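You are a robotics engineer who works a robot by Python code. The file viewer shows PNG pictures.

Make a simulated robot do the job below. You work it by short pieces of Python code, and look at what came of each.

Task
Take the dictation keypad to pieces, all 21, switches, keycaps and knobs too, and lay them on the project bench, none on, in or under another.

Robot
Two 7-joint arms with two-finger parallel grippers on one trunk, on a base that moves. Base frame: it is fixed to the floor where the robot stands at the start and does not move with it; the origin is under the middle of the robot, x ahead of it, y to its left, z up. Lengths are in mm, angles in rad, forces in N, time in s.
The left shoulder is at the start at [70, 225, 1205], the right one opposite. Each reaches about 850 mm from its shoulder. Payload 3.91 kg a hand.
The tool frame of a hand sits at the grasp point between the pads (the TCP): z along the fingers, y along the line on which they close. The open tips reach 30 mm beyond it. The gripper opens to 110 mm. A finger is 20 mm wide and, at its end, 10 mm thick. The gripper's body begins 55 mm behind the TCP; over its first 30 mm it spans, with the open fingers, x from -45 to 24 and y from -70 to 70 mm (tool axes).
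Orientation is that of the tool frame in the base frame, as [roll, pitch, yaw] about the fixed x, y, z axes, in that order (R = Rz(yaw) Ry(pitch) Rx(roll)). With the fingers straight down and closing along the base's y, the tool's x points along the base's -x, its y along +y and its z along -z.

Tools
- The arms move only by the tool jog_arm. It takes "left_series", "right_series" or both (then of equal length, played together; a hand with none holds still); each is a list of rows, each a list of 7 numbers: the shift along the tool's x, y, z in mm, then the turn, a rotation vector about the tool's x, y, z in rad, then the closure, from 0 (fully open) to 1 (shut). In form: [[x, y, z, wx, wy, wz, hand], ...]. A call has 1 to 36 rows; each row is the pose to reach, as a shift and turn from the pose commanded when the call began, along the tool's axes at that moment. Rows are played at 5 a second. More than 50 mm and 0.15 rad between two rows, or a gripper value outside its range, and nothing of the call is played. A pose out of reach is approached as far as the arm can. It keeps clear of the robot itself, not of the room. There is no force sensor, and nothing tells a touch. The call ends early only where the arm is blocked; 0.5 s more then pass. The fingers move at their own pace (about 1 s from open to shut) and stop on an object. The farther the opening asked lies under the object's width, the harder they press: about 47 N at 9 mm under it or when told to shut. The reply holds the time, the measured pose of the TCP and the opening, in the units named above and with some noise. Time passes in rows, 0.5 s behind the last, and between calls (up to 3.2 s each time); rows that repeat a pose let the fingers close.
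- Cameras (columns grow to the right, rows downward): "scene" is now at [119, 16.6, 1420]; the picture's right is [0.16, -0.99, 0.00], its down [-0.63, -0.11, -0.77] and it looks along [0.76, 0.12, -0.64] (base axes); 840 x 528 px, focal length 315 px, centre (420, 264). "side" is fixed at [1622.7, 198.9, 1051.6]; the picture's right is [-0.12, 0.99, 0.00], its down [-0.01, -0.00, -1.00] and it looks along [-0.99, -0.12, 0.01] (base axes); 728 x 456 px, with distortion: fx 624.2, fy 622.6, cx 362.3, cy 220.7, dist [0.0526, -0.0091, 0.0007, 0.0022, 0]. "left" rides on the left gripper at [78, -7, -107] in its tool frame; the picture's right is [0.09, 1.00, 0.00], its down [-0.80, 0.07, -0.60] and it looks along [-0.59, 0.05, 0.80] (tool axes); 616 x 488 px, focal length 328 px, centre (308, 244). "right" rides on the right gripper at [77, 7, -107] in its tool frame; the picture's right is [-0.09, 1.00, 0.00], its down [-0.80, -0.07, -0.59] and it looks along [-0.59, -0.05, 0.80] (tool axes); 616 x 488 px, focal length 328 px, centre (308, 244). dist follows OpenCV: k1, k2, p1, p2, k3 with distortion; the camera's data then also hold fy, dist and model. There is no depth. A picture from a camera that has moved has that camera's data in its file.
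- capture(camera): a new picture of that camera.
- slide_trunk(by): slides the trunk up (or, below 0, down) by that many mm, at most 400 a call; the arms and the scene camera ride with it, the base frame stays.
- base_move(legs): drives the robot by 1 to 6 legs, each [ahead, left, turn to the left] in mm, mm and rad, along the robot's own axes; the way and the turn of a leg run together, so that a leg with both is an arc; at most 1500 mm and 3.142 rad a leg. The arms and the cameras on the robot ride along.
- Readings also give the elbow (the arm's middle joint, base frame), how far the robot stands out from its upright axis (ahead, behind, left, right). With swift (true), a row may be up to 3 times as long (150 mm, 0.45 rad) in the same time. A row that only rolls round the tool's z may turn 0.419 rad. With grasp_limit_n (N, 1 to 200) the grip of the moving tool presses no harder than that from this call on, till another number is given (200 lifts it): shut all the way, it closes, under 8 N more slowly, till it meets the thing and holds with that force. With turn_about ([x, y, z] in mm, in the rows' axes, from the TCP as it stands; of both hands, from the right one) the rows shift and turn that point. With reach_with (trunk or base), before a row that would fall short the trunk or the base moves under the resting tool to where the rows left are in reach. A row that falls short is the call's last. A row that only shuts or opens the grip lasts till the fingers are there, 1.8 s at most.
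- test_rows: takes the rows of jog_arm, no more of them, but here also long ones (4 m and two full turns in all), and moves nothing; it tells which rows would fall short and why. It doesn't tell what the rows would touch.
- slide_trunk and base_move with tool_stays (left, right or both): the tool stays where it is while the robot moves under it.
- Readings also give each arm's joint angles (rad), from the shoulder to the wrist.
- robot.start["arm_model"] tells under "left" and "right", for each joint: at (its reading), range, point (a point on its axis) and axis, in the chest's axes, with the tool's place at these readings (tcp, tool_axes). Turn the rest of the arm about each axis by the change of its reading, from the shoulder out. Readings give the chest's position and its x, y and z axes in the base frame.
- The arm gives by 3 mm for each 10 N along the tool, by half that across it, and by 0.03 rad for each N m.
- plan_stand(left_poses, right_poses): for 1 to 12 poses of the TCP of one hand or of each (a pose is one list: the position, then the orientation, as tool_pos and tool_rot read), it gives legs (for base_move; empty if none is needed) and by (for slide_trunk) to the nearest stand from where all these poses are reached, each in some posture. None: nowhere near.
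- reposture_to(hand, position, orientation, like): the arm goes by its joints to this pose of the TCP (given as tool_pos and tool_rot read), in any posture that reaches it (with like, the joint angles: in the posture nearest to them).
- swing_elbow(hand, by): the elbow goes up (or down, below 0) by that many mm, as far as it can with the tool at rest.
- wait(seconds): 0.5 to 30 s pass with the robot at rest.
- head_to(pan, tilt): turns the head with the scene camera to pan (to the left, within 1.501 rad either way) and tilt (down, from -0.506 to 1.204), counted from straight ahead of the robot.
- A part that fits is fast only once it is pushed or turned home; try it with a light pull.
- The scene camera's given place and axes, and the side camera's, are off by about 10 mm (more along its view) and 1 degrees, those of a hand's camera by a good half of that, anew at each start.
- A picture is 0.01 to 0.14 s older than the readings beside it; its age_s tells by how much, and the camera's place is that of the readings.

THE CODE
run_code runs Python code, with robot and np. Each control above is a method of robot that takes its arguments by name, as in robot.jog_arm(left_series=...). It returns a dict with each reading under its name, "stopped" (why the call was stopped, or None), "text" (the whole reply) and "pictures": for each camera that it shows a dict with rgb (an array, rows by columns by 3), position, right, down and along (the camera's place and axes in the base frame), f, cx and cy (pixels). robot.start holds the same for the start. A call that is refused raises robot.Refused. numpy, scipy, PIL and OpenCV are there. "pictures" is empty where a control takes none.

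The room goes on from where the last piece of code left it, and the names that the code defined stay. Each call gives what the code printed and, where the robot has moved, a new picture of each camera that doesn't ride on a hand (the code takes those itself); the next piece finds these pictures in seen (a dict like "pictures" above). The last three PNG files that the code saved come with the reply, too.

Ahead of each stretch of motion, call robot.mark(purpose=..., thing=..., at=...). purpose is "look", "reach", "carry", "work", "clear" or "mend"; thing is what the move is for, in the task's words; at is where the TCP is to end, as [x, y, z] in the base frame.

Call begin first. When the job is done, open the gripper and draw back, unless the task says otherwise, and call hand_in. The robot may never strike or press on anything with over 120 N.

Request:
begin()

```text
The code runs in /workdir/runs/start0.
t: 0.0
left_tool_pos: [485.3, 294.7, 1134.7]
left_tool_rot: [3.139, 0.005, 3.138]
left_width: 110.0
left_joint angles: [2.494, 0.653, -2.402, 1.569, -1.433, 0.693, 2.224]
left_elbow: [231.4, 395.7, 1394.5]
right_tool_pos: [544.5, -153.4, 1150.8]
right_tool_rot: [-3.137, 0.012, -3.136]
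right_width: 109.9
right_joint angles: [2.295, 0.251, -2.238, 1.218, -1.449, 0.803, 2.337]
right_elbow: [297.7, -284.8, 1389.3]
trunk travel left (down, up): [-700.0, 240.0]
robot x, y, heading: [-0.8, -0.6, 0.001]
stands out: [595.0, 270.0, 479.0, 364.0]
chest position: [-21.3, 1.2, 1207.8]
chest axes: [[0.9998, 0.0, 0.0179], [0.0, 1.0, -0.0007], [-0.0179, 0.0007, 0.9998]]
head pan, tilt: [0.164, 0.717]
at 0 s; pictures: scene, side
```

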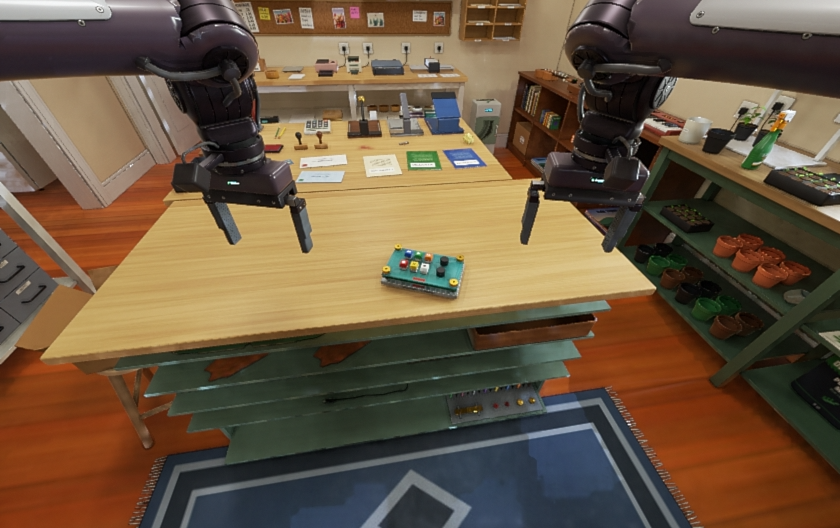

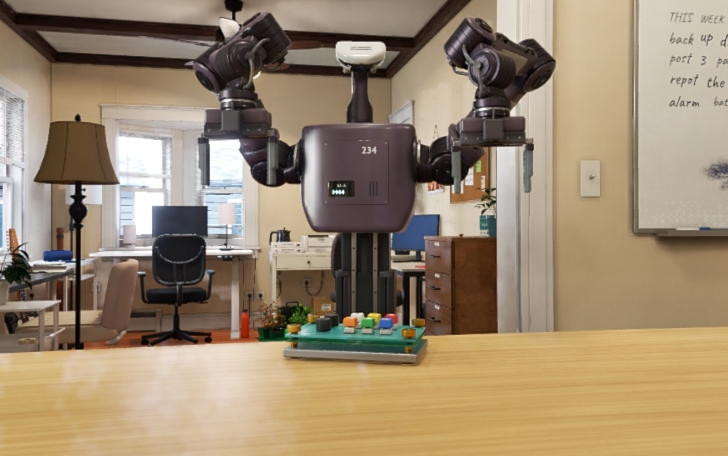

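```python
from PIL import Image
import json
print(robot.start.keys())
print(robot.start['arm_model'])
P={}
for c in ['scene','side','left','right']:
    r=robot.capture(camera=c)
    P[c]=r['pictures'][c]
    print(c,{k:v for k,v in P[c].items() if k!='rgb'})
def crop(p,x0,y0,x1,y1,s,name):
    im=Image.fromarray(p['rgb']).crop((x0,y0,x1,y1)).resize((int((x1-x0)*s),int((y1-y0)*s)),Image.BICUBIC)
    im.save(name); return im
a=crop(P['scene'],370,230,480,310,8,'a.png')
b=crop(P['side'],270,295,440,375,6,'b.png')
Image.fromarray(np.hstack([P['left']['rgb'],P['right']['rgb']])).save('c.png')
```

```text
dict_keys(['stopped', 'text', 't', 'left_tool_pos', 'left_tool_rot', 'left_width', 'left_joint angles', 'left_elbow', 'right_tool_pos', 'right_tool_rot', 'right_width', 'right_joint angles', 'right_elbow', 'trunk travel left (down, up)', 'robot x, y, heading', 'stands out', 'chest position', 'chest axes', 'head pan, tilt', 'pictures', 'arm_model'])
{'left': {'at': [2.4946, 0.65206, -2.40122, 1.56957, -1.43222, 0.6922, 2.22425], 'range': [[-1.15192, 2.96706], [-0.40143, 2.56563], [-2.56563, 2.56563], [0.03491, 2.51327], [-1.46608, 1.46608], [-2.00713, 2.00713], [-3.00197, 3.00197]], 'point': [[91.5, 154.1, -4.2], [91.5, 224.1, -4.1], [135.6, 278.7, 52.2], [255.3, 395.3, 181.0], [502.8, 254.9, 155.6], [530.3, 293.0, 97.2], [528.7, 293.2, 42.2]], 'axis': [[0.0, -1.0, -0.0007], [-0.787, -0.0004, 0.617], [-0.4904, -0.6064, -0.6259], [0.2544, 0.5873, -0.7683], [-0.4894, -0.607, -0.6261], [-0.791, 0.6113, 0.0255], [0.0296, -0.0034, 0.9996]], 'slides': [False, False, False, False, False, False, False], 'tcp': [524.7, 293.6, -92.7], 'tool_axes': [[-0.9996, 0.0044, 0.0297], [0.0045, 1.0, 0.0032], [-0.0296, 0.0034, -0.9996]]}, 'right': {'at': [2.29581, 0.2515, -2.23699, 1.21894, -1.44827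, 0.80285, 2.33717], 'range': [[-1.15192, 2.96706], [-0.40143, 2.56563], [-2.56563, 2.56563], [0.03491, 2.51327], [-1.46608, 1.46608], [-2.00713, 2.00713], [-3.00197, 3.00197]], 'point': [[91.5, -155.9, -4.4], [91.5, -225.9, -4.4], [157.7, -248.3, 52.2], [323.4, -285.5, 177.5], [552.9, -116.1, 161.9], [589.3, -154.8, 109.0], [588.0, -154.9, 54.0]], 'axis': [[0.0, -1.0, -0.0007], [0.6497, 0.0006, -0.7602], [0.7363, -0.2494, 0.6291], [-0.3939, 0.598, 0.6981], [0.5015, -0.4967, 0.7084], [0.7164, 0.6975, -0.0181], [-0.0238, -0.0015, -0.9997]], 'slides': [False, False, False, False, False, False, False], 'tcp': [584.8, -155.1, -81.0], 'tool_axes': [[-0.9997, -0.0056, 0.0238], [-0.0056, 1.0, -0.0014], [-0.0238, -0.0015, -0.9997]]}}
scene {'position': array([ 119. ,   16.6, 1420. ]), 'right': array([ 0.1633, -0.9866,  0.0036]), 'down': array([-0.6348, -0.1079, -0.7651]), 'along': array([ 0.7553,  0.1226, -0.6438]), 'f': 314.6, 'cx': 420.0, 'cy': 264.0, 'age_s': 0.045}
side {'position': array([1622.7,  198.9, 1051.6]), 'right': array([-0.1153,  0.9933,  0.    ]), 'down': array([-6.9e-03, -8.0e-04, -1.0e+00]), 'along': array([-0.9933, -0.1153,  0.0069]), 'f': 624.2, 'cx': 362.3, 'cy': 220.7, 'fy': 622.6, 'dist': array([ 0.0526, -0.0091,  0.0007,  0.0022,  0.    ]), 'model': 'radial', 'age_s': 0.021}
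left {'position': array([ 405.9,  288.6, 1241.2]), 'right': array([-8.320e-02,  9.965e-01,  5.000e-04]), 'down': array([0.7975, 0.0663, 0.5996]), 'along': array([ 0.5975,  0.0503, -0.8003]), 'f': 328.5, 'cx': 308.0, 'cy': 244.0, 'age_s': 0.033}
right {'position': array([ 465.8, -146.1, 1256.3]), 'right': array([ 0.082 ,  0.9966, -0.0019]), 'down': array([ 0.7949, -0.0642,  0.6034]), 'along': array([ 0.6013, -0.0509, -0.7975]), 'f': 328.5, 'cx': 308.0, 'cy': 244.0, 'age_s': 0.038}
at 0 s; pictures: a.png, b.png, c.png
```

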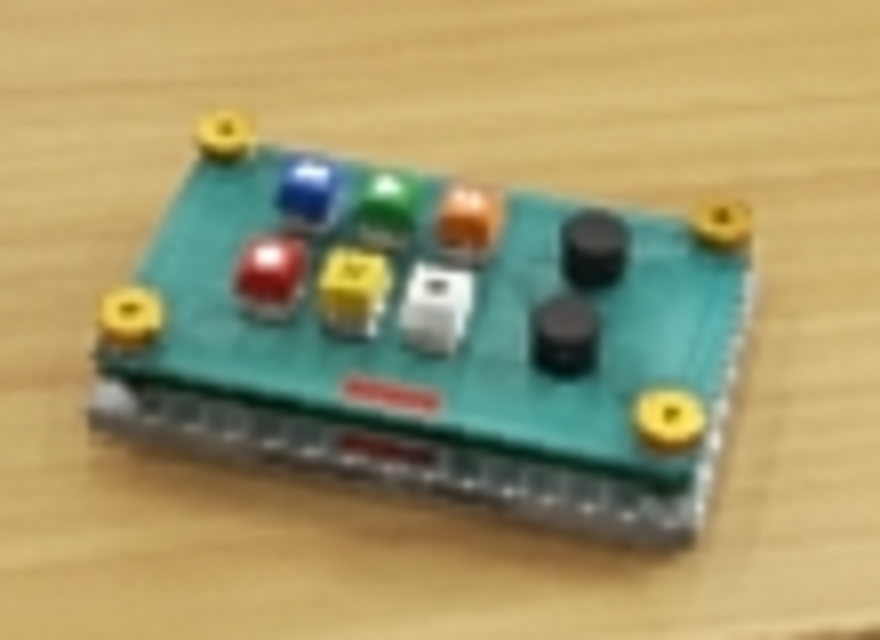

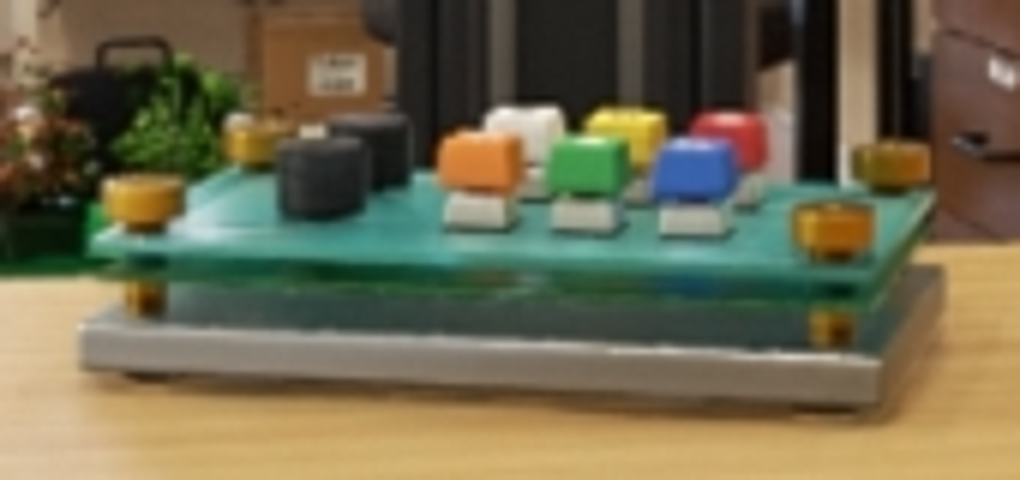

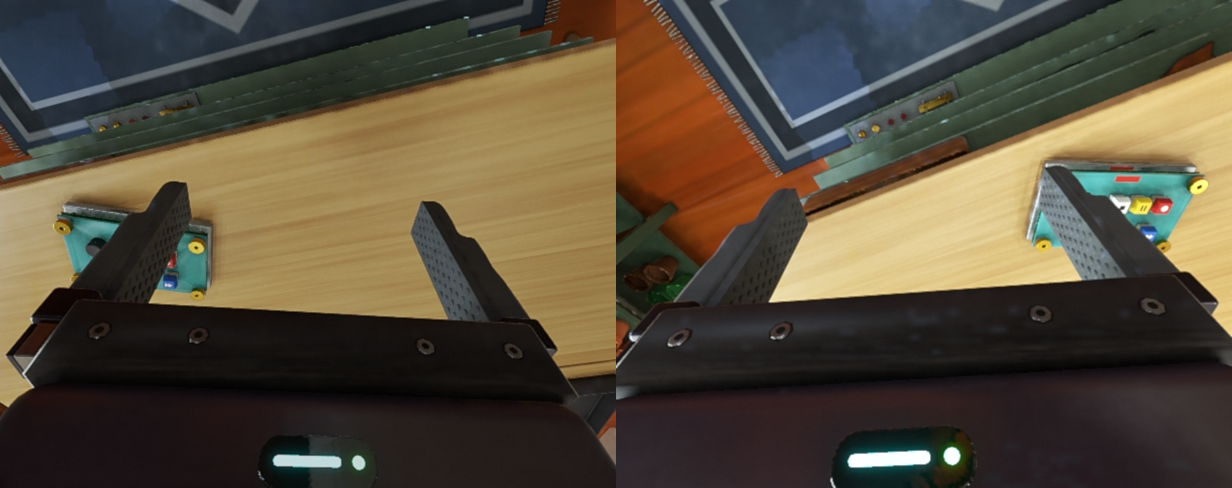

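```python
import cv2
from scipy.spatial.transform import Rotation as Rot
np.set_printoptions(precision=3,suppress=True,linewidth=150)
def ray(p,u,v):
    if 'dist' in p:
        K=np.array([[p['f'],0,p['cx']],[0,p['fy'],p['cy']],[0,0,1]])
        x,y=cv2.undistortPoints(np.array([[[u,v]]],float),K,np.array(p['dist']))[0,0]
    else:
        x,y=(u-p['cx'])/p['f'],(v-p['cy'])/p['f']
    d=np.array(p['along'])+x*np.array(p['right'])+y*np.array(p['down'])
    return np.array(p['position'],float),d/np.linalg.norm(d)
def proj(p,X):
    d=np.array(X,float)-p['position']
    z=d@p['along']; x=d@p['right']/z; y=d@p['down']/z
    if 'dist' in p:
        k1,k2,p1,p2,k3=p['dist']; r2=x*x+y*y; f=1+k1*r2+k2*r2*r2
        x,y=x*f+2*p1*x*y+p2*(r2+2*x*x), y*f+p1*(r2+2*y*y)+2*p2*x*y
        return np.stack([p['cx']+p['f']*x,p['cy']+p['fy']*y],-1)
    return np.stack([p['cx']+p['f']*x,p['cy']+p['f']*y],-1)
def tri(obs):
    A=np.zeros((3,3));b=np.zeros(3)
    for p,u,v in obs:
        o,d=ray(p,u,v);M=np.eye(3)-np.outer(d,d);A+=M;b+=M@o
    X=np.linalg.solve(A,b)
    return X,[np.round(proj(p,X)-[u,v],1) for p,u,v in obs]
def onz(p,u,v,z):
    o,d=ray(p,u,v);return o+d*(z-o[2])/d[2]
S=P['scene'];D=P['side']
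def s(u,v):return (S,370+u/8,230+v/8)
def d(u,v):return (D,270+u/6,295+v/6)
pts={'nut far left':[s(225,130),d(834,208)],'nut far right':[s(722,217),d(143,182)],'nut near left':[s(130,311),d(893,147)],'nut near right':[s(670,414),d(260,122)],
'blue':[s(311,174),d(694,141)],'green':[s(388,187),d(589,138)],'orange':[s(470,200),d(480,134)],'red':[s(268,256),d(730,114)],'yellow':[s(353,270),d(626,111)],'white':[s(437,286),d(525,109)],
'knob far':[s(596,232),d(322,143)],'knob near':[s(565,318),d(370,117)]}
for k,o in pts.items(): print(k,*tri(o))
crop(P['left'],40,190,230,310,5,'a.png');crop(P['right'],400,145,600,265,5,'b.png')
```

```text
nut far left [775.871 173.301 912.281] [array([3.5, 0.8]), array([ 6.9, -1.5])]
nut far right [765.22    9.43  909.862] [array([ 2.5, -0.5]), array([4.5, 1. ])]
nut near left [680.707 183.093 912.014] [array([3.4, 0.9]), array([ 5.6, -1.4])]
nut near right [668.286  18.206 910.37 ] [array([ 2.8, -0.4]), array([4.2, 0.7])]
blue [746.852 138.891 921.469] [array([3.4, 0.5]), array([ 6.2, -0.8])]
green [745.916 113.867 920.949] [array([3.3, 0.2]), array([ 6. , -0.4])]
orange [744.932  87.545 920.667] [array([3.2, 0. ]), array([5.7, 0.1])]
red [703.258 144.144 921.891] [array([3.5, 0.6]), array([ 5.8, -0.9])]
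yellow [702.5   117.918 921.397] [array([3.2, 0.3]), array([ 5.4, -0.4])]
white [700.915  92.104 920.661] [array([3. , 0.1]), array([ 5. , -0.1])]
knob far [741.441  47.861 916.631] [array([ 2.7, -0.3]), array([4.7, 0.6])]
knob near [698.022  52.503 916.874] [array([ 2.9, -0.2]), array([4.7, 0.4])]
at 0 s; pictures: a.png, b.png
```

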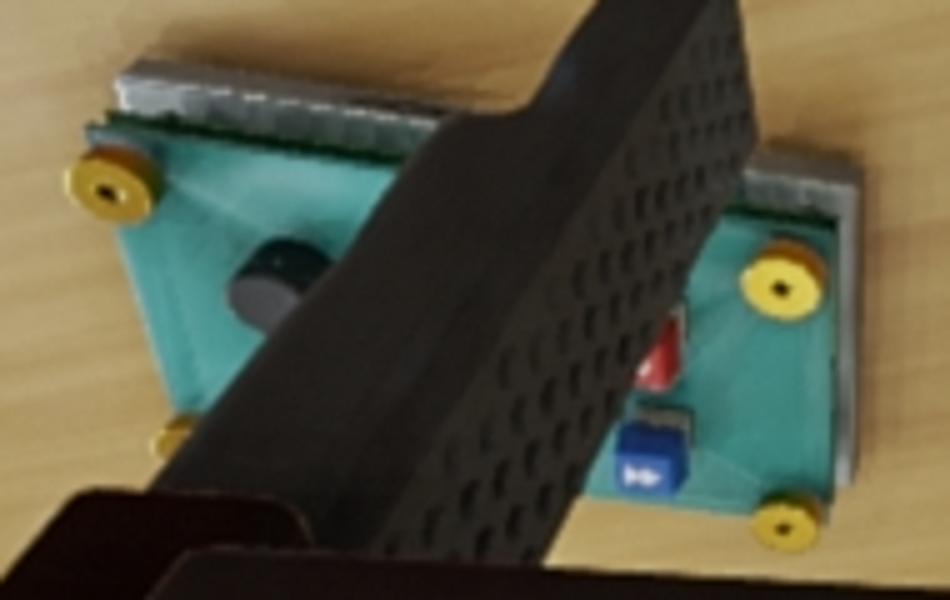

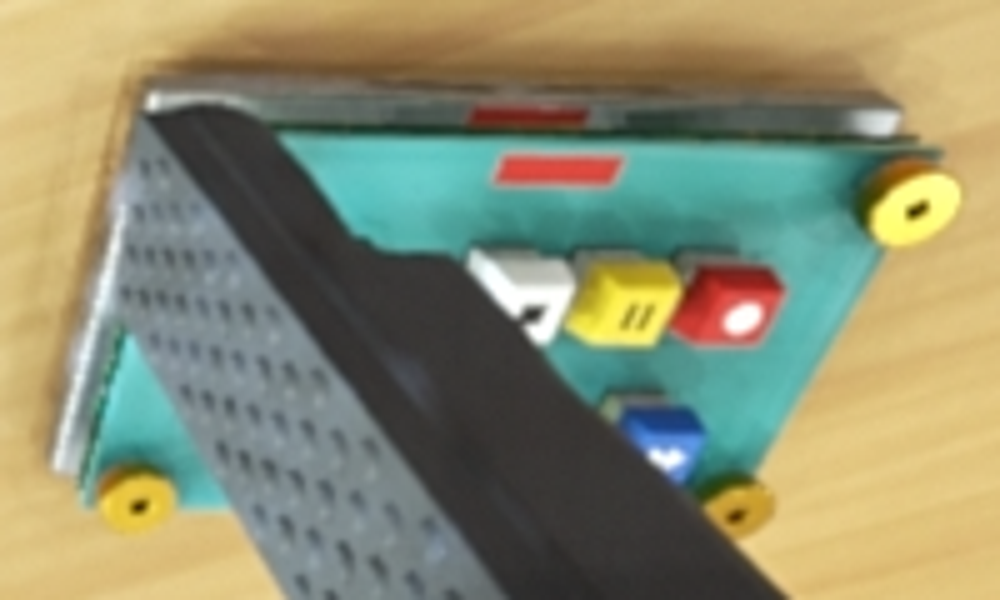

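```python
def RT(r,h): return Rot.from_euler('xyz',r[h+'_tool_rot']).as_matrix(),np.array(r[h+'_tool_pos'],float)
from PIL import ImageDraw
def avg(cam,n=6):
    ps=[robot.capture(camera=cam)['pictures'][cam] for i in range(n)]
    p=dict(ps[-1]);p['rgb']=np.mean([q['rgb'].astype(float) for q in ps],0).round().astype(np.uint8)
    for k in ['position','right','down','along']: p[k]=np.mean([q[k] for q in ps],0)
    return p
for c in ['scene','side','left','right']: P[c]=avg(c)
S=P['scene'];D=P['side']
r0=robot.capture(camera='side'); print(r0['text'])
def over(p,pts,box,s):
    im=Image.fromarray(p['rgb']).crop(box).resize((int((box[2]-box[0])*s),int((box[3]-box[1])*s)),Image.BICUBIC)
    dr=ImageDraw.Draw(im)
    for X in pts:
        u,v=(proj(p,X)-box[:2])*s
        dr.ellipse([u-2,v-2,u+2,v+2],fill=(255,0,255))
    return im
def tips(r,h,w=None):
    R,t=RT(r,h);w=r[h+'_width'] if w is None else w
    return [t+R@np.array([x,sg*(w/2+y),30]) for sg in(-1,1) for x in(-10,10) for y in (0,10)]
T=tips(robot.start,'left')+tips(robot.start,'right')
over(D,T,(180,100,560,210),4).save('a.png')
a=over(S,T,(180,170,340,270),5);b=over(S,T,(500,170,660,270),5)
Image.fromarray(np.hstack([a,b])).save('b.png')
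a=over(P['left'],T,(100,150,520,330),3);b=over(P['right'],T,(100,150,520,330),3)
Image.fromarray(np.vstack([a,b])).save('c.png')
```

```text
taken
at 0 s; pictures: a.png, b.png, c.png
```

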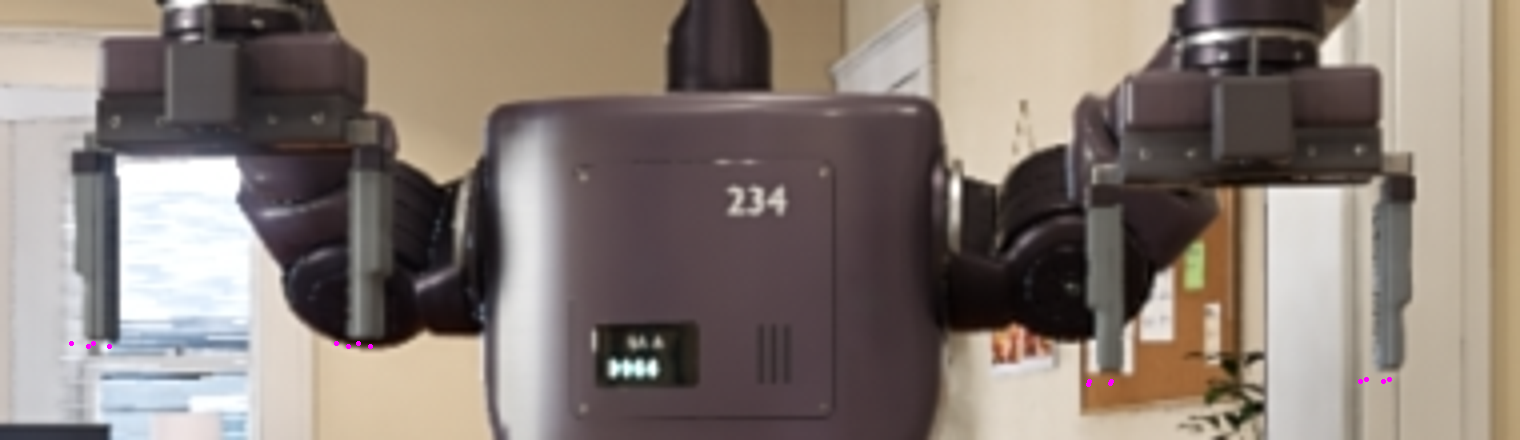

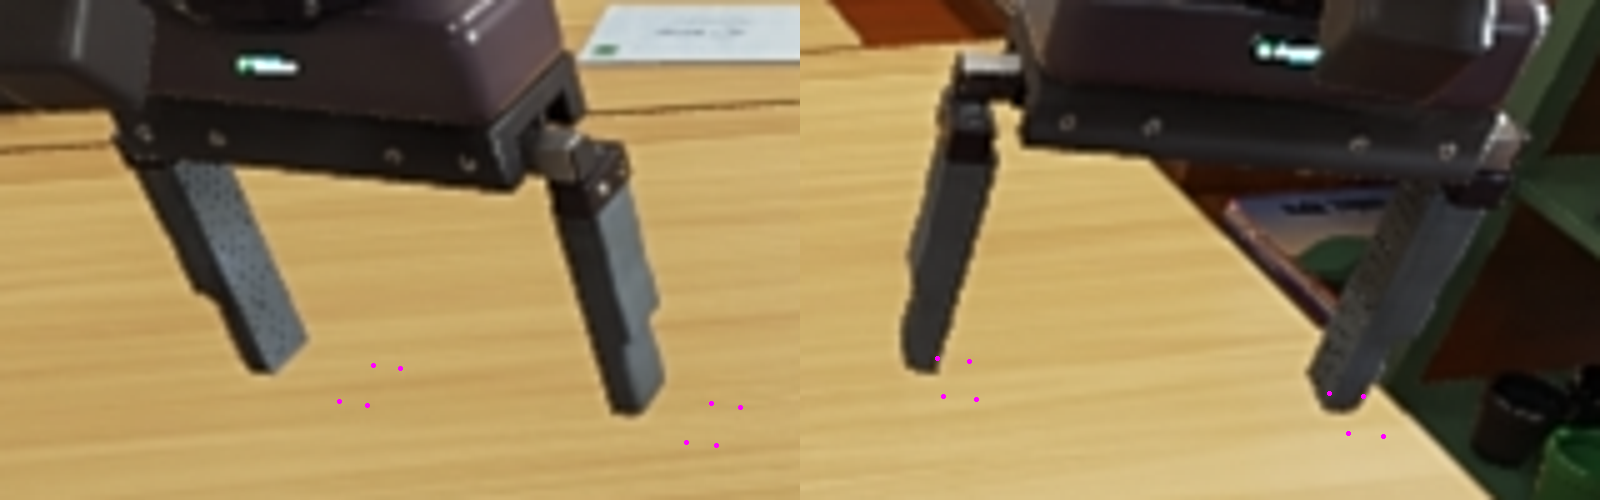

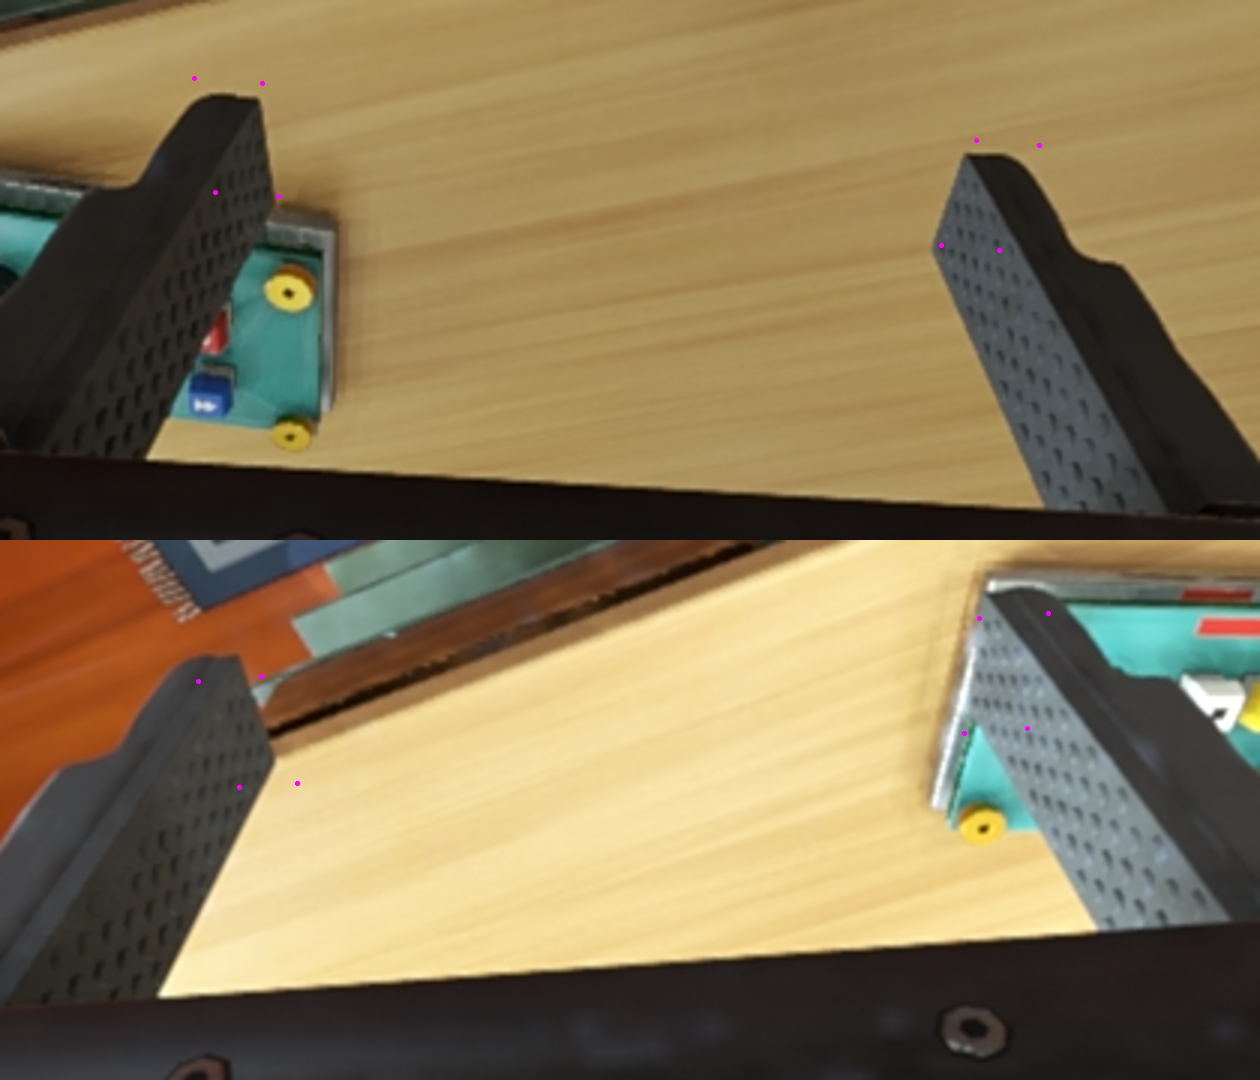

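```python
def grid(p,box,s,step=10):
    im=Image.fromarray(p['rgb']).crop(box).resize((int((box[2]-box[0])*s),int((box[3]-box[1])*s)),Image.BICUBIC)
    return im
a=grid(P['left'],(70,310,550,370),3);b=grid(P['right'],(40,290,560,350),3)
c=Image.new('RGB',(1560,360));c.paste(a,(0,0));c.paste(b,(0,180));c=Image.fromarray((255*(np.array(c)/255)**0.6).astype(np.uint8));c.save('a.png')
grid(S,(370,230,480,310),12).save('b.png')
grid(D,(275,300,435,375),10).save('c.png')
```

```text
at 0 s; pictures: a.png, b.png, c.png
```

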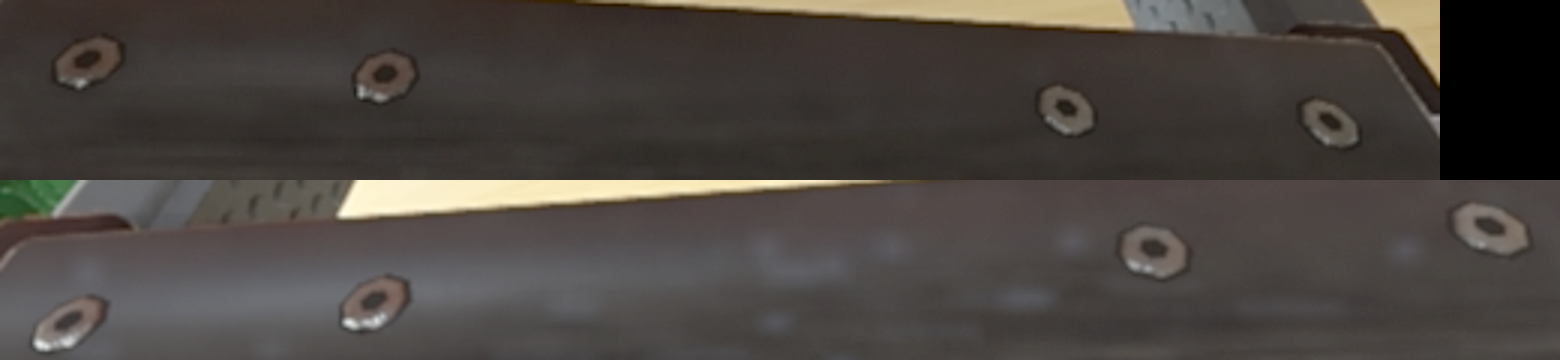

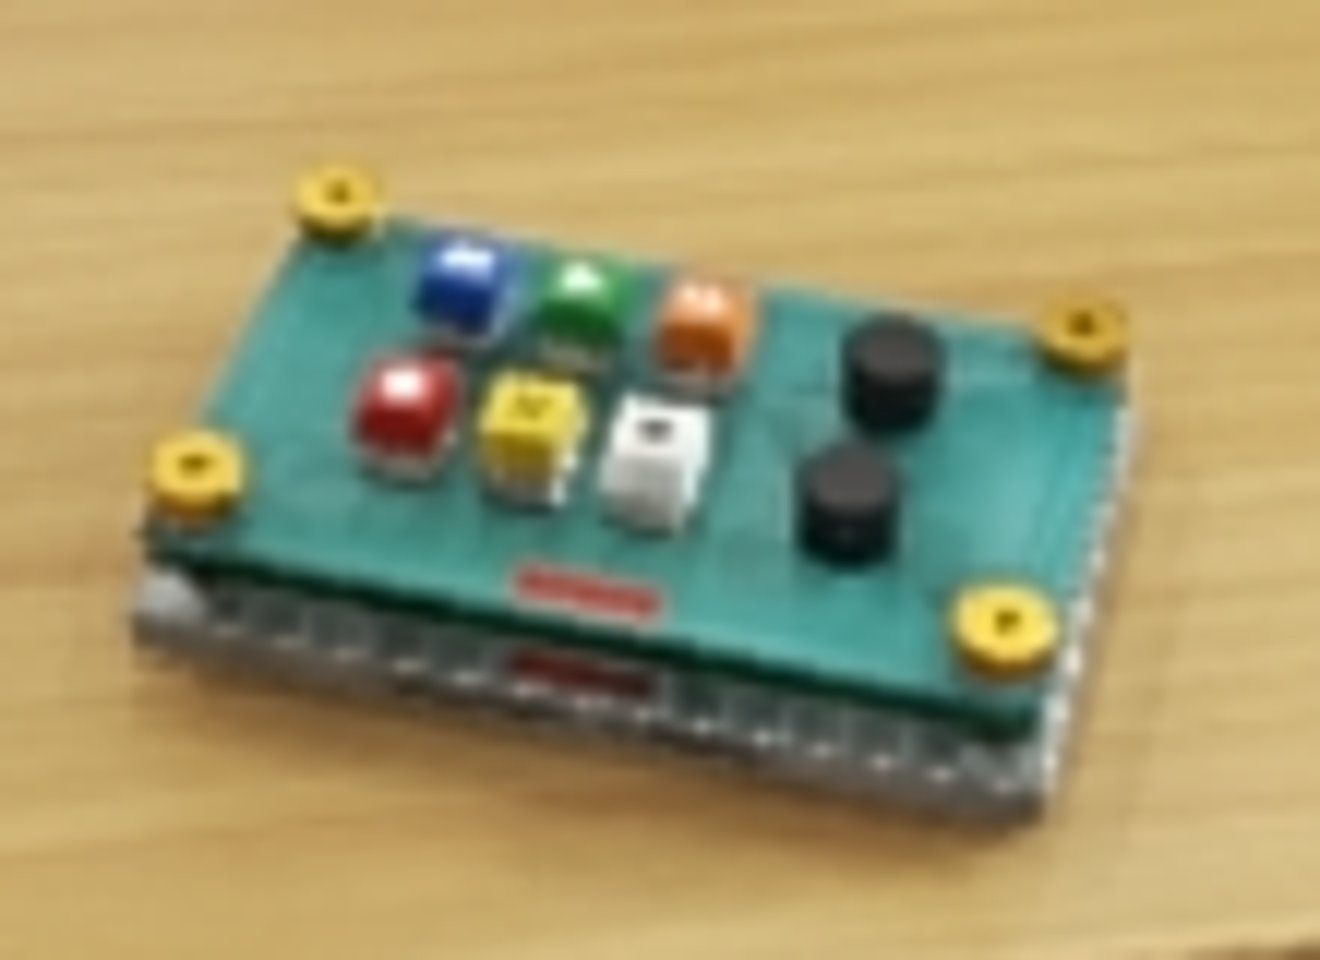

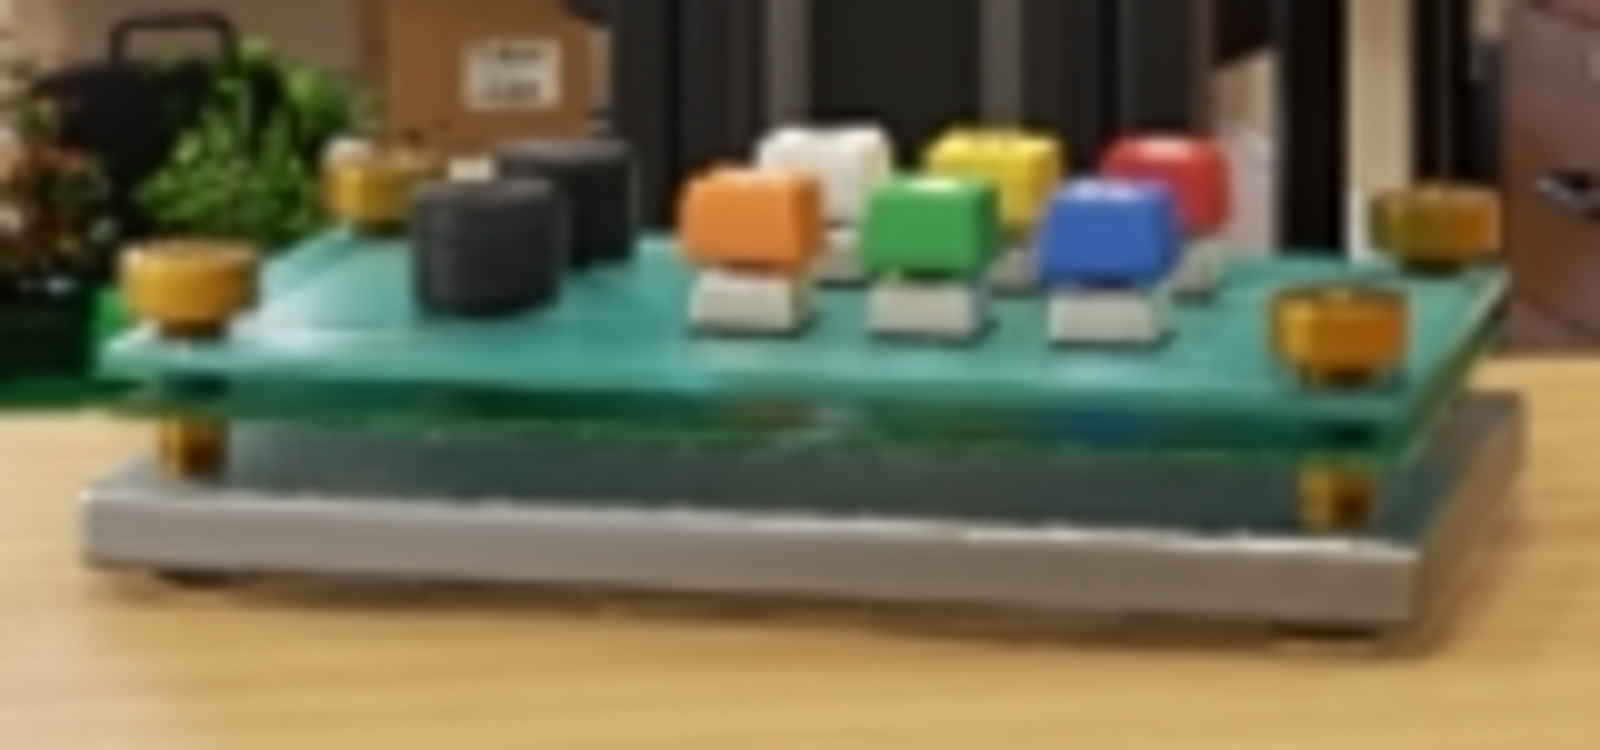

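```python
from scipy.optimize import least_squares
CAMS=['scene','side','left','right']
CORR={c:np.zeros(6) for c in CAMS}
def fix(p,c,corr=None):
    k=CORR[c] if corr is None else corr
    A=np.stack([p['right'],p['down'],p['along']],1).astype(float)
    U,_,Vt=np.linalg.svd(A);A=U@Vt
    B=A@Rot.from_rotvec(k[3:]).as_matrix()
    q=dict(p);q['position']=np.array(p['position'])+A@k[:3];q['right'],q['down'],q['along']=B.T
    return q
OBS=[]  # cam, pic, pointspec, uv, sigma
rs=robot.start
def tool(h,r,x): 
    R,t=RT(r,h);return ('fix',t+R@np.array(x,float))
def add(c,p,spec,u,v,sg=0.5): OBS.append((c,{k:v_ for k,v_ in p.items() if k!='rgb'},spec,np.array([u,v],float),sg))
L=P['left'];Rr=P['right']
for (x,y),(u,v) in zip([(10,-55),(-10,-55),(10,55),(-10,55)],[(259,98),(274,205),(967,154),(933,250)]): add('left',L,tool('left',rs,[x,y,30]),100+u/3,150+v/3,1.2)
for (x,y),(u,v) in zip([(10,-55),(-10,-55),(10,55)],[(237,116),(275,222),(980,54)]): add('right',Rr,tool('right',rs,[x,y,30]),100+u/3,150+v/3,1.2)
for (x,y),(u,v) in zip([(10,55),(-10,55),(10,-55)],[(271,374),(308,339),(612,412)]): add('scene',S,tool('left',rs,[x,y,30]),180+u/5,170+v/5,0.8)
for (x,y),(u,v) in zip([(10,55),(10,-55),(-10,-55)],[(937,373),(1320,408),(1308,378)]): add('scene',S,tool('right',rs,[x,y,30]),500+(u-800)/5,170+v/5,0.8)
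for h,y,(u,v) in [('right',-60,(98,339)),('right',60,(366,339)),('left',-60,(1110,370)),('left',60,(1389,369))]: add('side',D,tool(h,rs,[0,y,30]),180+u/4,100+v/4,0.7)
def scr(h,i,side=1): return ('scr',RT(rs,h),i,side)
for i,(u,v) in enumerate([(87,61),(385,75),(1066,107),(1329,121)]): add('left',L,scr('left',i),70+u/3,310+v/3,0.7)
for i,(u,v) in enumerate([(69,322),(374,301),(1154,249),(1490,227)]): add('right',Rr,scr('right',i),40+u/3,290+(v-180)/3,0.7)
for i,(u,v) in zip([3,2,1,0],[(144,131),(217,138),(393,156),(468,163)]): add('scene',S,scr('left',i),180+u/5,170+v/5)
for i,(u,v) in zip([3,2,1,0],[(1067,122),(1152,127),(1359,145),(1448,151)]): add('scene',S,scr('right',i),500+(u-800)/5,170+v/5)
sc={'nFL':(338,193),'nFR':(1083,325),'nNL':(195,465),'nNR':(1006,621),'blue':(466,259),'green':(581,279),'orange':(703,298),'red':(403,384),'yellow':(531,406),'white':(656,429),'kF':(893,348),'kN':(848,476)}
sd={'nFL':(1340,294),'nFR':(190,250),'nNL':(1437,193),'nNR':(385,157),'blue':(1109,185),'green':(931,180),'orange':(750,175),'red':(1165,143),'yellow':(995,137),'white':(825,132),'kF':(486,187),'kN':(566,147)}
for k,(u,v) in sc.items(): add('scene',S,('pt',k),370+u/12,230+v/12,0.4)
for k,(u,v) in sd.items(): add('side',D,('pt',k),275+u/10,300+v/10,0.5)
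for k,(u,v) in {'nNR':(107,192),'nNL':(783,288),'nFL':(784,528),'blue':(643,474)}.items(): add('left',L,('pt',k),40+u/5,190+v/5,0.5)
for k,(u,v) in {'nNL':(917,209),'nFL':(738,515),'nFR':(138,507),'red':(742,318),'yellow':(638,316),'blue':(664,459)}.items(): add('right',Rr,('pt',k),400+u/5,145+v/5,0.5)
PT={k:tri([(S,370+sc[k][0]/12,230+sc[k][1]/12),(D,275+sd[k][0]/10,300+sd[k][1]/10)])[0] for k in sc}
SCR=np.array([19,45,25,-62.])
GROUPS=[['nFL','nFR','nNL','nNR'],['blue','green','orange','red','yellow','white'],['kF','kN']]
def solve(verbose=True):
    global SCR
    names=list(PT)
    def unpack(x):
        C={c:x[6*i:6*i+6] for i,c in enumerate(CAMS)}
        return C,x[24:28],{n:x[28+3*i:31+3*i] for i,n in enumerate(names)}
    def res(x,detail=False):
        C,sr,pt=unpack(x);out=[];det=[]
        for c,p,spec,uv,sg in OBS:
            if spec[0]=='fix':X=spec[1]
            elif spec[0]=='pt':X=pt[spec[1]]
            else:
                R,t=spec[1];X=t+R@np.array([sr[0]*spec[3],[-sr[1],-sr[2],sr[2],sr[1]][spec[2]],sr[3]])
            e=proj(fix(p,c,C[c]),X)-uv;out+=list(e/sg);det.append((c,spec[0],spec[1] if spec[0]=='pt' else '',e))
        for c in CAMS:
            k=1 if c in('scene','side') else 0.6
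            out+=list(C[c]/(k*np.array([7,7,12,.012,.012,.012])))
        for g in GROUPS:
            z=np.array([pt[n][2] for n in g]);out+=list((z-z.mean())/0.2)
        return det if detail else np.array(out)
    x0=np.concatenate([CORR[c] for c in CAMS]+[SCR]+[PT[n] for n in names])
    s_=least_squares(res,x0,x_scale='jac',loss='soft_l1',f_scale=2)
    C,SCR,pt=unpack(s_.x);CORR.update(C);PT.update(pt)
    cov=np.sqrt(np.diag(np.linalg.pinv(s_.jac.T@s_.jac)))
    print('cost',s_.cost,len(OBS),'scr',SCR)
    for c in CAMS:print(c,CORR[c])
    for i,n in enumerate(names):print(n,PT[n],cov[28+3*i:31+3*i])
    if verbose:
        for d_ in res(s_.x,True):
            if np.abs(d_[3]).max()>1.0:print(d_)
solve()
```

```text
cost 23.68724726615838 67 scr [ 23.152  45.836  25.151 -62.48 ]
scene [11.264  2.265 19.356 -0.012  0.013 -0.003]
side [-2.27   4.742  3.464  0.001 -0.003  0.004]
left [-0.315 -4.054 -3.01  -0.018  0.006  0.004]
right [-0.218  2.902  4.55   0.     0.011  0.005]
nFL [768.848 158.247 905.68 ] [1.85  0.827 1.027]
nFR [752.023  -4.474 905.703] [1.781 0.772 1.02 ]
nNL [677.734 168.342 905.63 ] [1.463 0.708 1.   ]
nNR [660.267   5.345 905.676] [1.469 0.754 1.002]
blue [740.114 124.737 915.19 ] [1.683 0.754 1.005]
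green [737.551  99.425 915.218] [2.256 0.905 1.006]
orange [735.767  73.403 915.224] [2.228 0.917 1.006]
red [698.495 129.525 915.215] [1.566 0.763 0.997]
yellow [695.758 103.925 915.242] [1.547 0.746 0.997]
white [693.109  78.139 915.239] [2.014 0.854 0.999]
kF [730.095  33.885 912.172] [2.162 0.898 1.06 ]
kN [689.383  38.731 912.173] [1.977 0.84  1.054]
('left', 'fix', '', array([ 1.294, -0.447]))
('left', 'fix', '', array([1.74 , 0.392]))
('left', 'fix', '', array([-0.444, -1.409]))
('right', 'fix', '', array([0.771, 1.188]))
('scene', 'fix', '', array([-1.177,  0.267]))
('scene', 'fix', '', array([-0.571, -1.95 ]))
at 0 s; pictures: none, as the robot has not moved
```

```python
def kframe():
    c=np.mean([PT[n] for n in GROUPS[0]],0);ey=(PT['nFL']+PT['nNL']-PT['nFR']-PT['nNR']);ey[2]=0;ey/=np.linalg.norm(ey)
    ex=np.array([ey[1],-ey[0],0]);return np.array([c[0],c[1],0]),ex,ey
KC,EX,EY=kframe();print(KC,EX,EY,np.arctan2(EX[1],EX[0]))
def K(x,y,z):return KC+EX*x+EY*y+np.array([0,0,z])
def Ki(X):return np.array([(X-KC)@EX,(X-KC)@EY,X[2]])
for n in PT:print(n,Ki(PT[n]))
Df=fix(D,'side');Sf=fix(S,'scene')
def onx(p,u,v,x):
    o,d_=ray(p,u,v);t=(x-(o-KC)@EX)/(d_@EX);return Ki(o+t*d_)
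for n,u,v,x in [('base top R',85,497,57),('base bot R',85,566,57),('base top L',1418,549,57),('base bot L',1418,622,57),('foot',1330,640,48),('foot',195,585,48),
 ('plate top R',103,360,54),('plate bot R',103,378,54),('plate top L',1405,405,54),('plate bot L',1405,423,54),('pcb top',1405,452,54),('pcb bot',1405,468,54),
 ('nut l',1272,320,46),('nut r',1410,320,46),('nut bottom',1340,362,55),('collar bot',1340,385,51),('collar l',1305,372,46),('collar r',1378,372,46),
 ('cap bot l',1038,282,30),('cap bot r',1172,284,30),('cap top l',1055,192,28),('sw top l',1055,293,27),('sw bot l',1049,341,29),('sw bot r',1160,343,29),
 ('knob l',413,250,21),('knob r',562,250,21),('knob bot',486,315,31),('standoff l',1300,500,46),('standoff r',1372,500,46)]:
    print(n,onx(Df,275+u/10,300+v/10,x))
for u,v in [(41,359),(655,289),(560,178),(172,201),(300,336),(500,313)]: print(onz(Sf,u,v,864))
```

```text
[714.718  81.865   0.   ] [ 0.995 -0.105  0.   ] [0.105 0.995 0.   ] -0.10489101330035394
nFL [ 45.835  81.63  905.68 ]
nFR [ 46.14  -81.959 905.703]
nNL [-45.835  82.129 905.63 ]
nNR [-46.14  -81.8   905.676]
blue [ 20.768  45.295 915.19 ]
green [ 20.869  19.854 915.218]
orange [ 21.819  -6.212 915.224]
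red [-21.124  45.699 915.215]
yellow [-21.165  19.953 915.242]
white [-21.101  -5.968 915.239]
kF [ 20.316 -46.106 912.172]
kN [-20.679 -45.55  912.173]
base top R [ 57.    -93.896 872.939]
base bot R [ 57.    -93.909 863.326]
base top L [ 57.     93.619 873.602]
base bot L [ 57.     93.542 863.921]
foot [ 48.     80.343 858.957]
foot [ 48.    -80.843 859.337]
plate top R [ 54.    -92.293 891.581]
plate bot R [ 54.    -92.297 889.061]
plate top L [ 54.     91.605 892.098]
plate bot L [ 54.     91.587 889.697]
pcb top [ 54.     91.558 885.828]
pcb bot [ 54.     91.541 883.694]
nut l [ 46.     72.414 901.42 ]
nut r [ 46.     91.248 902.096]
nut bottom [ 55.     83.035 897.688]
collar bot [ 51.     82.41  893.883]
collar l [ 46.     76.887 894.544]
collar r [ 46.     86.847 894.921]
cap bot l [ 30.     36.851 902.785]
cap bot r [ 30.     55.826 903.148]
cap top l [ 28.     38.947 915.101]
sw top l [ 27.     38.668 900.825]
sw bot l [ 29.     38.169 894.443]
sw bot r [ 29.     53.902 894.73 ]
knob l [ 21.    -56.949 902.883]
knob r [ 21.    -34.625 903.571]
knob bot [ 31.    -43.078 895.643]
standoff l [ 46.     76.08  877.212]
standoff r [ 46.     85.902 877.63 ]
[355.936 770.636 864.   ]
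[ 762.852 -484.364  864.   ]
[1361.216 -362.238  864.   ]
[933.824 970.739 864.   ]
[488.051 307.464 864.   ]
[ 620.918 -105.152  864.   ]
at 0 s; pictures: none, as the robot has not moved
```

```python
AM=robot.start['arm_model']
def fk(h,q,full=False):
    m=AM[h];R=np.eye(3);t=np.zeros(3);ps=[];ax=[]
    for i in range(7):
        a=np.array(m['axis'][i]);a=a/np.linalg.norm(a);p=np.array(m['point'][i])
        ps.append(R@p+t);ax.append(R@a)
        Ri=Rot.from_rotvec(a*(q[i]-m['at'][i])).as_matrix()
        t=t+R@(p-Ri@p);R=R@Ri
    Rt=R@np.array(m['tool_axes']).T;pt=R@np.array(m['tcp'])+t
    return (Rt,pt,ps,ax) if full else (Rt,pt)
def chest(r): return np.array(r['chest axes']).T,np.array(r['chest position'])
Rc,pc=chest(rs)
for h in ['left','right']:
    R_,p_=fk(h,rs[h+'_joint angles']);print(Rc@p_+pc,rs[h+'_tool_pos'],Rot.from_matrix(Rc@R_).as_euler('xyz'))
def ik(h,Rg,pg,q0,w=0.02):
    lo,hi=np.array(AM[h]['range']).T
    def f(q):
        R_,p_=fk(h,q)
        m=(2*(q-lo)/(hi-lo)-1)
        return np.concatenate([(p_-pg),200*Rot.from_matrix(R_@Rg.T).as_rotvec(),w*10*m**3*[1,1,1,1,1,1,0]])
    s_=least_squares(f,np.clip(q0,lo+1e-3,hi-1e-3),bounds=(lo,hi),max_nfev=60)
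    return s_.x,np.linalg.norm(f(s_.x)[:6])
def Rdown(phi):
    # fingers down, tool x pointing to azimuth phi
    x=np.array([np.cos(phi),np.sin(phi),0]);z=np.array([0,0,-1.]);return np.stack([x,np.cross(z,x),z],1)
for dz in [0,-100,100]:
  for (x,y) in [(520,-60),(470,-60),(590,-20),(500,40),(460,-230),(570,-230),(570,-450),(460,-450)]:
    Rg=Rdown(-np.pi/2-0.42);pg=np.array([x,y,925.])
    q,e=ik('right',Rc.T@Rg,Rc.T@(pg-pc-[0,0,dz]),np.array(rs['right_joint angles'])-[0,0,0,0,0,0,1.2])
    print(dz,x,y,q,round(e,2))
for u,v in [(226,463),(190,432),(168,415),(145,396),(115,368)]:
    o,d_=ray(Sf,u,v);n=np.array([.951,.308,0]);print([ (o+d_*(c-o@n)/(d_@n)).round() for c in (576,620,660)])
```

```text
[ 504.698  295.229 1123.922] [485.3, 294.7, 1134.7] [ 3.14  -0.013  3.139]
[ 564.879 -154.325 1136.993] [544.5, -153.4, 1150.8] [-3.138 -0.007 -3.137]
0 520 -60 [ 1.917  0.22  -2.141  1.486 -1.108  0.377  1.677] 0.0
0 470 -60 [ 1.947  0.296 -2.108  1.709 -1.105  0.3    1.806] 0.0
0 590 -20 [ 1.812 -0.049 -2.185  0.977 -1.165  0.543  1.484] 0.0
0 500 40 [ 1.886 -0.039 -2.086  1.345 -1.12   0.422  1.818] 0.0
0 460 -230 [ 1.982  0.808 -2.163  1.876 -1.215  0.183  1.436] 0.0
0 570 -230 [ 1.885  0.536 -2.178  1.352 -1.194  0.357  1.222] 0.0
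0 570 -450 [ 1.833  0.799 -2.207  1.002 -1.286  0.39   0.621] 0.0
0 460 -450 [ 1.954  1.229 -2.12   1.564 -1.385  0.127  0.731] 0.0
-100 520 -60 [ 2.174  0.203 -2.178  1.523 -1.131  0.61   1.694] 0.0
-100 470 -60 [ 2.189  0.304 -2.084  1.74  -1.169  0.528  1.81 ] 0.0
-100 590 -20 [ 2.034 -0.071 -2.236  1.008 -1.22   0.754  1.476] 0.0
-100 500 40 [ 2.153 -0.046 -2.115  1.392 -1.109  0.67   1.855] 0.0
-100 460 -230 [ 2.317  0.758 -2.264  1.911 -1.269  0.442  1.454] 0.0
-100 570 -230 [ 2.153  0.481 -2.303  1.384 -1.24   0.58   1.229] 0.0
-100 570 -450 [ 2.115  0.717 -2.442  1.02  -1.368  0.595  0.605] 0.0
-100 460 -450 [ 2.457  1.11  -2.501  1.588 -1.466  0.35   0.743] 0.0
100 520 -60 [ 1.645  0.203 -2.102  1.341 -1.081  0.183  1.585] 0.0
100 470 -60 [ 1.657  0.281 -2.081  1.567 -1.085  0.084  1.705] 0.0
100 590 -20 [ 1.576 -0.102 -2.204  0.802 -1.089  0.429  1.429] 0.0
100 500 40 [ 1.6   -0.059 -2.057  1.182 -1.125  0.206  1.701] 0.0
100 460 -230 [ 1.648  0.795 -2.067  1.742 -1.127 -0.02   1.349] 0.0
100 570 -230 [ 1.583  0.528 -2.025  1.202 -1.153  0.167  1.127] 0.0
100 570 -450 [ 1.601  0.744 -2.201  0.895 -1.085  0.385  0.66 ] 0.01
100 460 -450 [ 1.641  1.178 -2.063  1.469 -1.149  0.069  0.719] 0.01
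[array([388., 673., 234.]), array([413., 738., 118.]), array([436., 798.,  13.])]
[array([387., 675., 482.]), array([412., 741., 391.]), array([435., 801., 308.])]
[array([385., 680., 589.]), array([410., 746., 509.]), array([433., 807., 436.])]
[array([385., 682., 689.]), array([409., 749., 619.]), array([432., 809., 554.])]
[array([386., 679., 808.]), array([411., 745., 749.]), array([433., 805., 696.])]
at 0 s; pictures: none, as the robot has not moved
```

```python
robot.mark(purpose='reach',thing='dictation keypad',at=[767,0,1150])
r=robot.base_move(legs=[[197,-50,0.31]]);print(r['text']);last=r
for i in range(4):
    c=robot.capture(camera='right');p=c['pictures']['right'];print(p['position'],p['along'],p['right'],list(c.keys()))
```

```text
t: 2.5
left_tool_pos: [575.3, 411.0, 1135.6]
left_tool_rot: [-3.141, 0.007, -2.836]
left_width: 110.0
left_joint angles: [2.564, 0.723, -2.386, 1.681, -1.45, 0.663, 2.267]
left_elbow: [277.4, 439.1, 1391.2]
right_tool_pos: [769.7, 2.9, 1150.5]
right_tool_rot: [-3.138, 0.011, -2.825]
right_width: 109.9
right_joint angles: [2.347, 0.332, -2.178, 1.361, -1.45, 0.752, 2.416]
right_elbow: [568.9, -225.1, 1400.4]
trunk travel left (down, up): [-700.0, 240.0]
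robot x, y, heading: [203.8, -16.2, 0.31]
stands out: [597.0, 265.0, 496.0, 387.0]
chest position: [206.9, -15.4, 1210.7]
chest axes: [[0.9522, 0.3055, -0.004], [-0.3055, 0.9522, -0.0008], [0.0035, 0.002, 1.0]]
head pan, tilt: [0.164, 0.717]
[ 693.   -14.6 1257.2] [ 0.59   0.135 -0.796] [-0.226  0.974 -0.002] ['stopped', 'text', 'taken', 'pictures']
[ 693.   -14.6 1257.2] [ 0.59   0.135 -0.796] [-0.226  0.974 -0.002] ['stopped', 'text', 'taken', 'pictures']
[ 693.   -14.6 1257.2] [ 0.59   0.135 -0.796] [-0.226  0.974 -0.002] ['stopped', 'text', 'taken', 'pictures']
[ 693.   -14.6 1257.2] [ 0.59   0.135 -0.796] [-0.226  0.974 -0.002] ['stopped', 'text', 'taken', 'pictures']
at 2 s; pictures: scene, side
```

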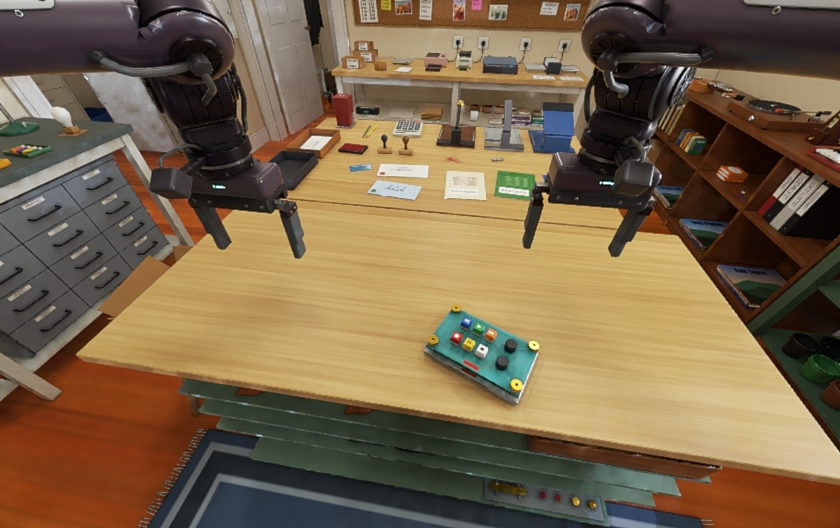

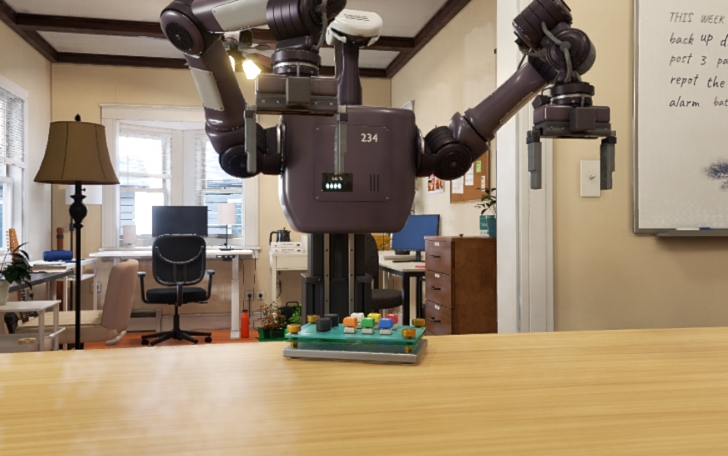

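```python
r1=last
P1={c:avg(c,4) for c in ['scene','side','right','left']}
allp=list(PT.values())
over(fix(P1['right'],'right'),allp,(250,0,616,260),4).save('a.png')
over(fix(P1['scene'],'scene'),allp,(410,295,550,415),9).save('b.png')
for h in ['left','right']:
    Rc,pc=chest(last);R_,p_=fk(h,last[h+'_joint angles']);print(Rc@p_+pc,last[h+'_tool_pos'],Rot.from_matrix(Rc@R_).as_euler('xyz'))
```

```text
[ 595.789  417.705 1124.32 ] [575.3, 411.0, 1135.6] [ 3.14  -0.01  -2.837]
[ 789.851    8.938 1138.038] [769.7, 2.9, 1150.5] [-3.14  -0.004 -2.826]
at 2 s; pictures: a.png, b.png
```

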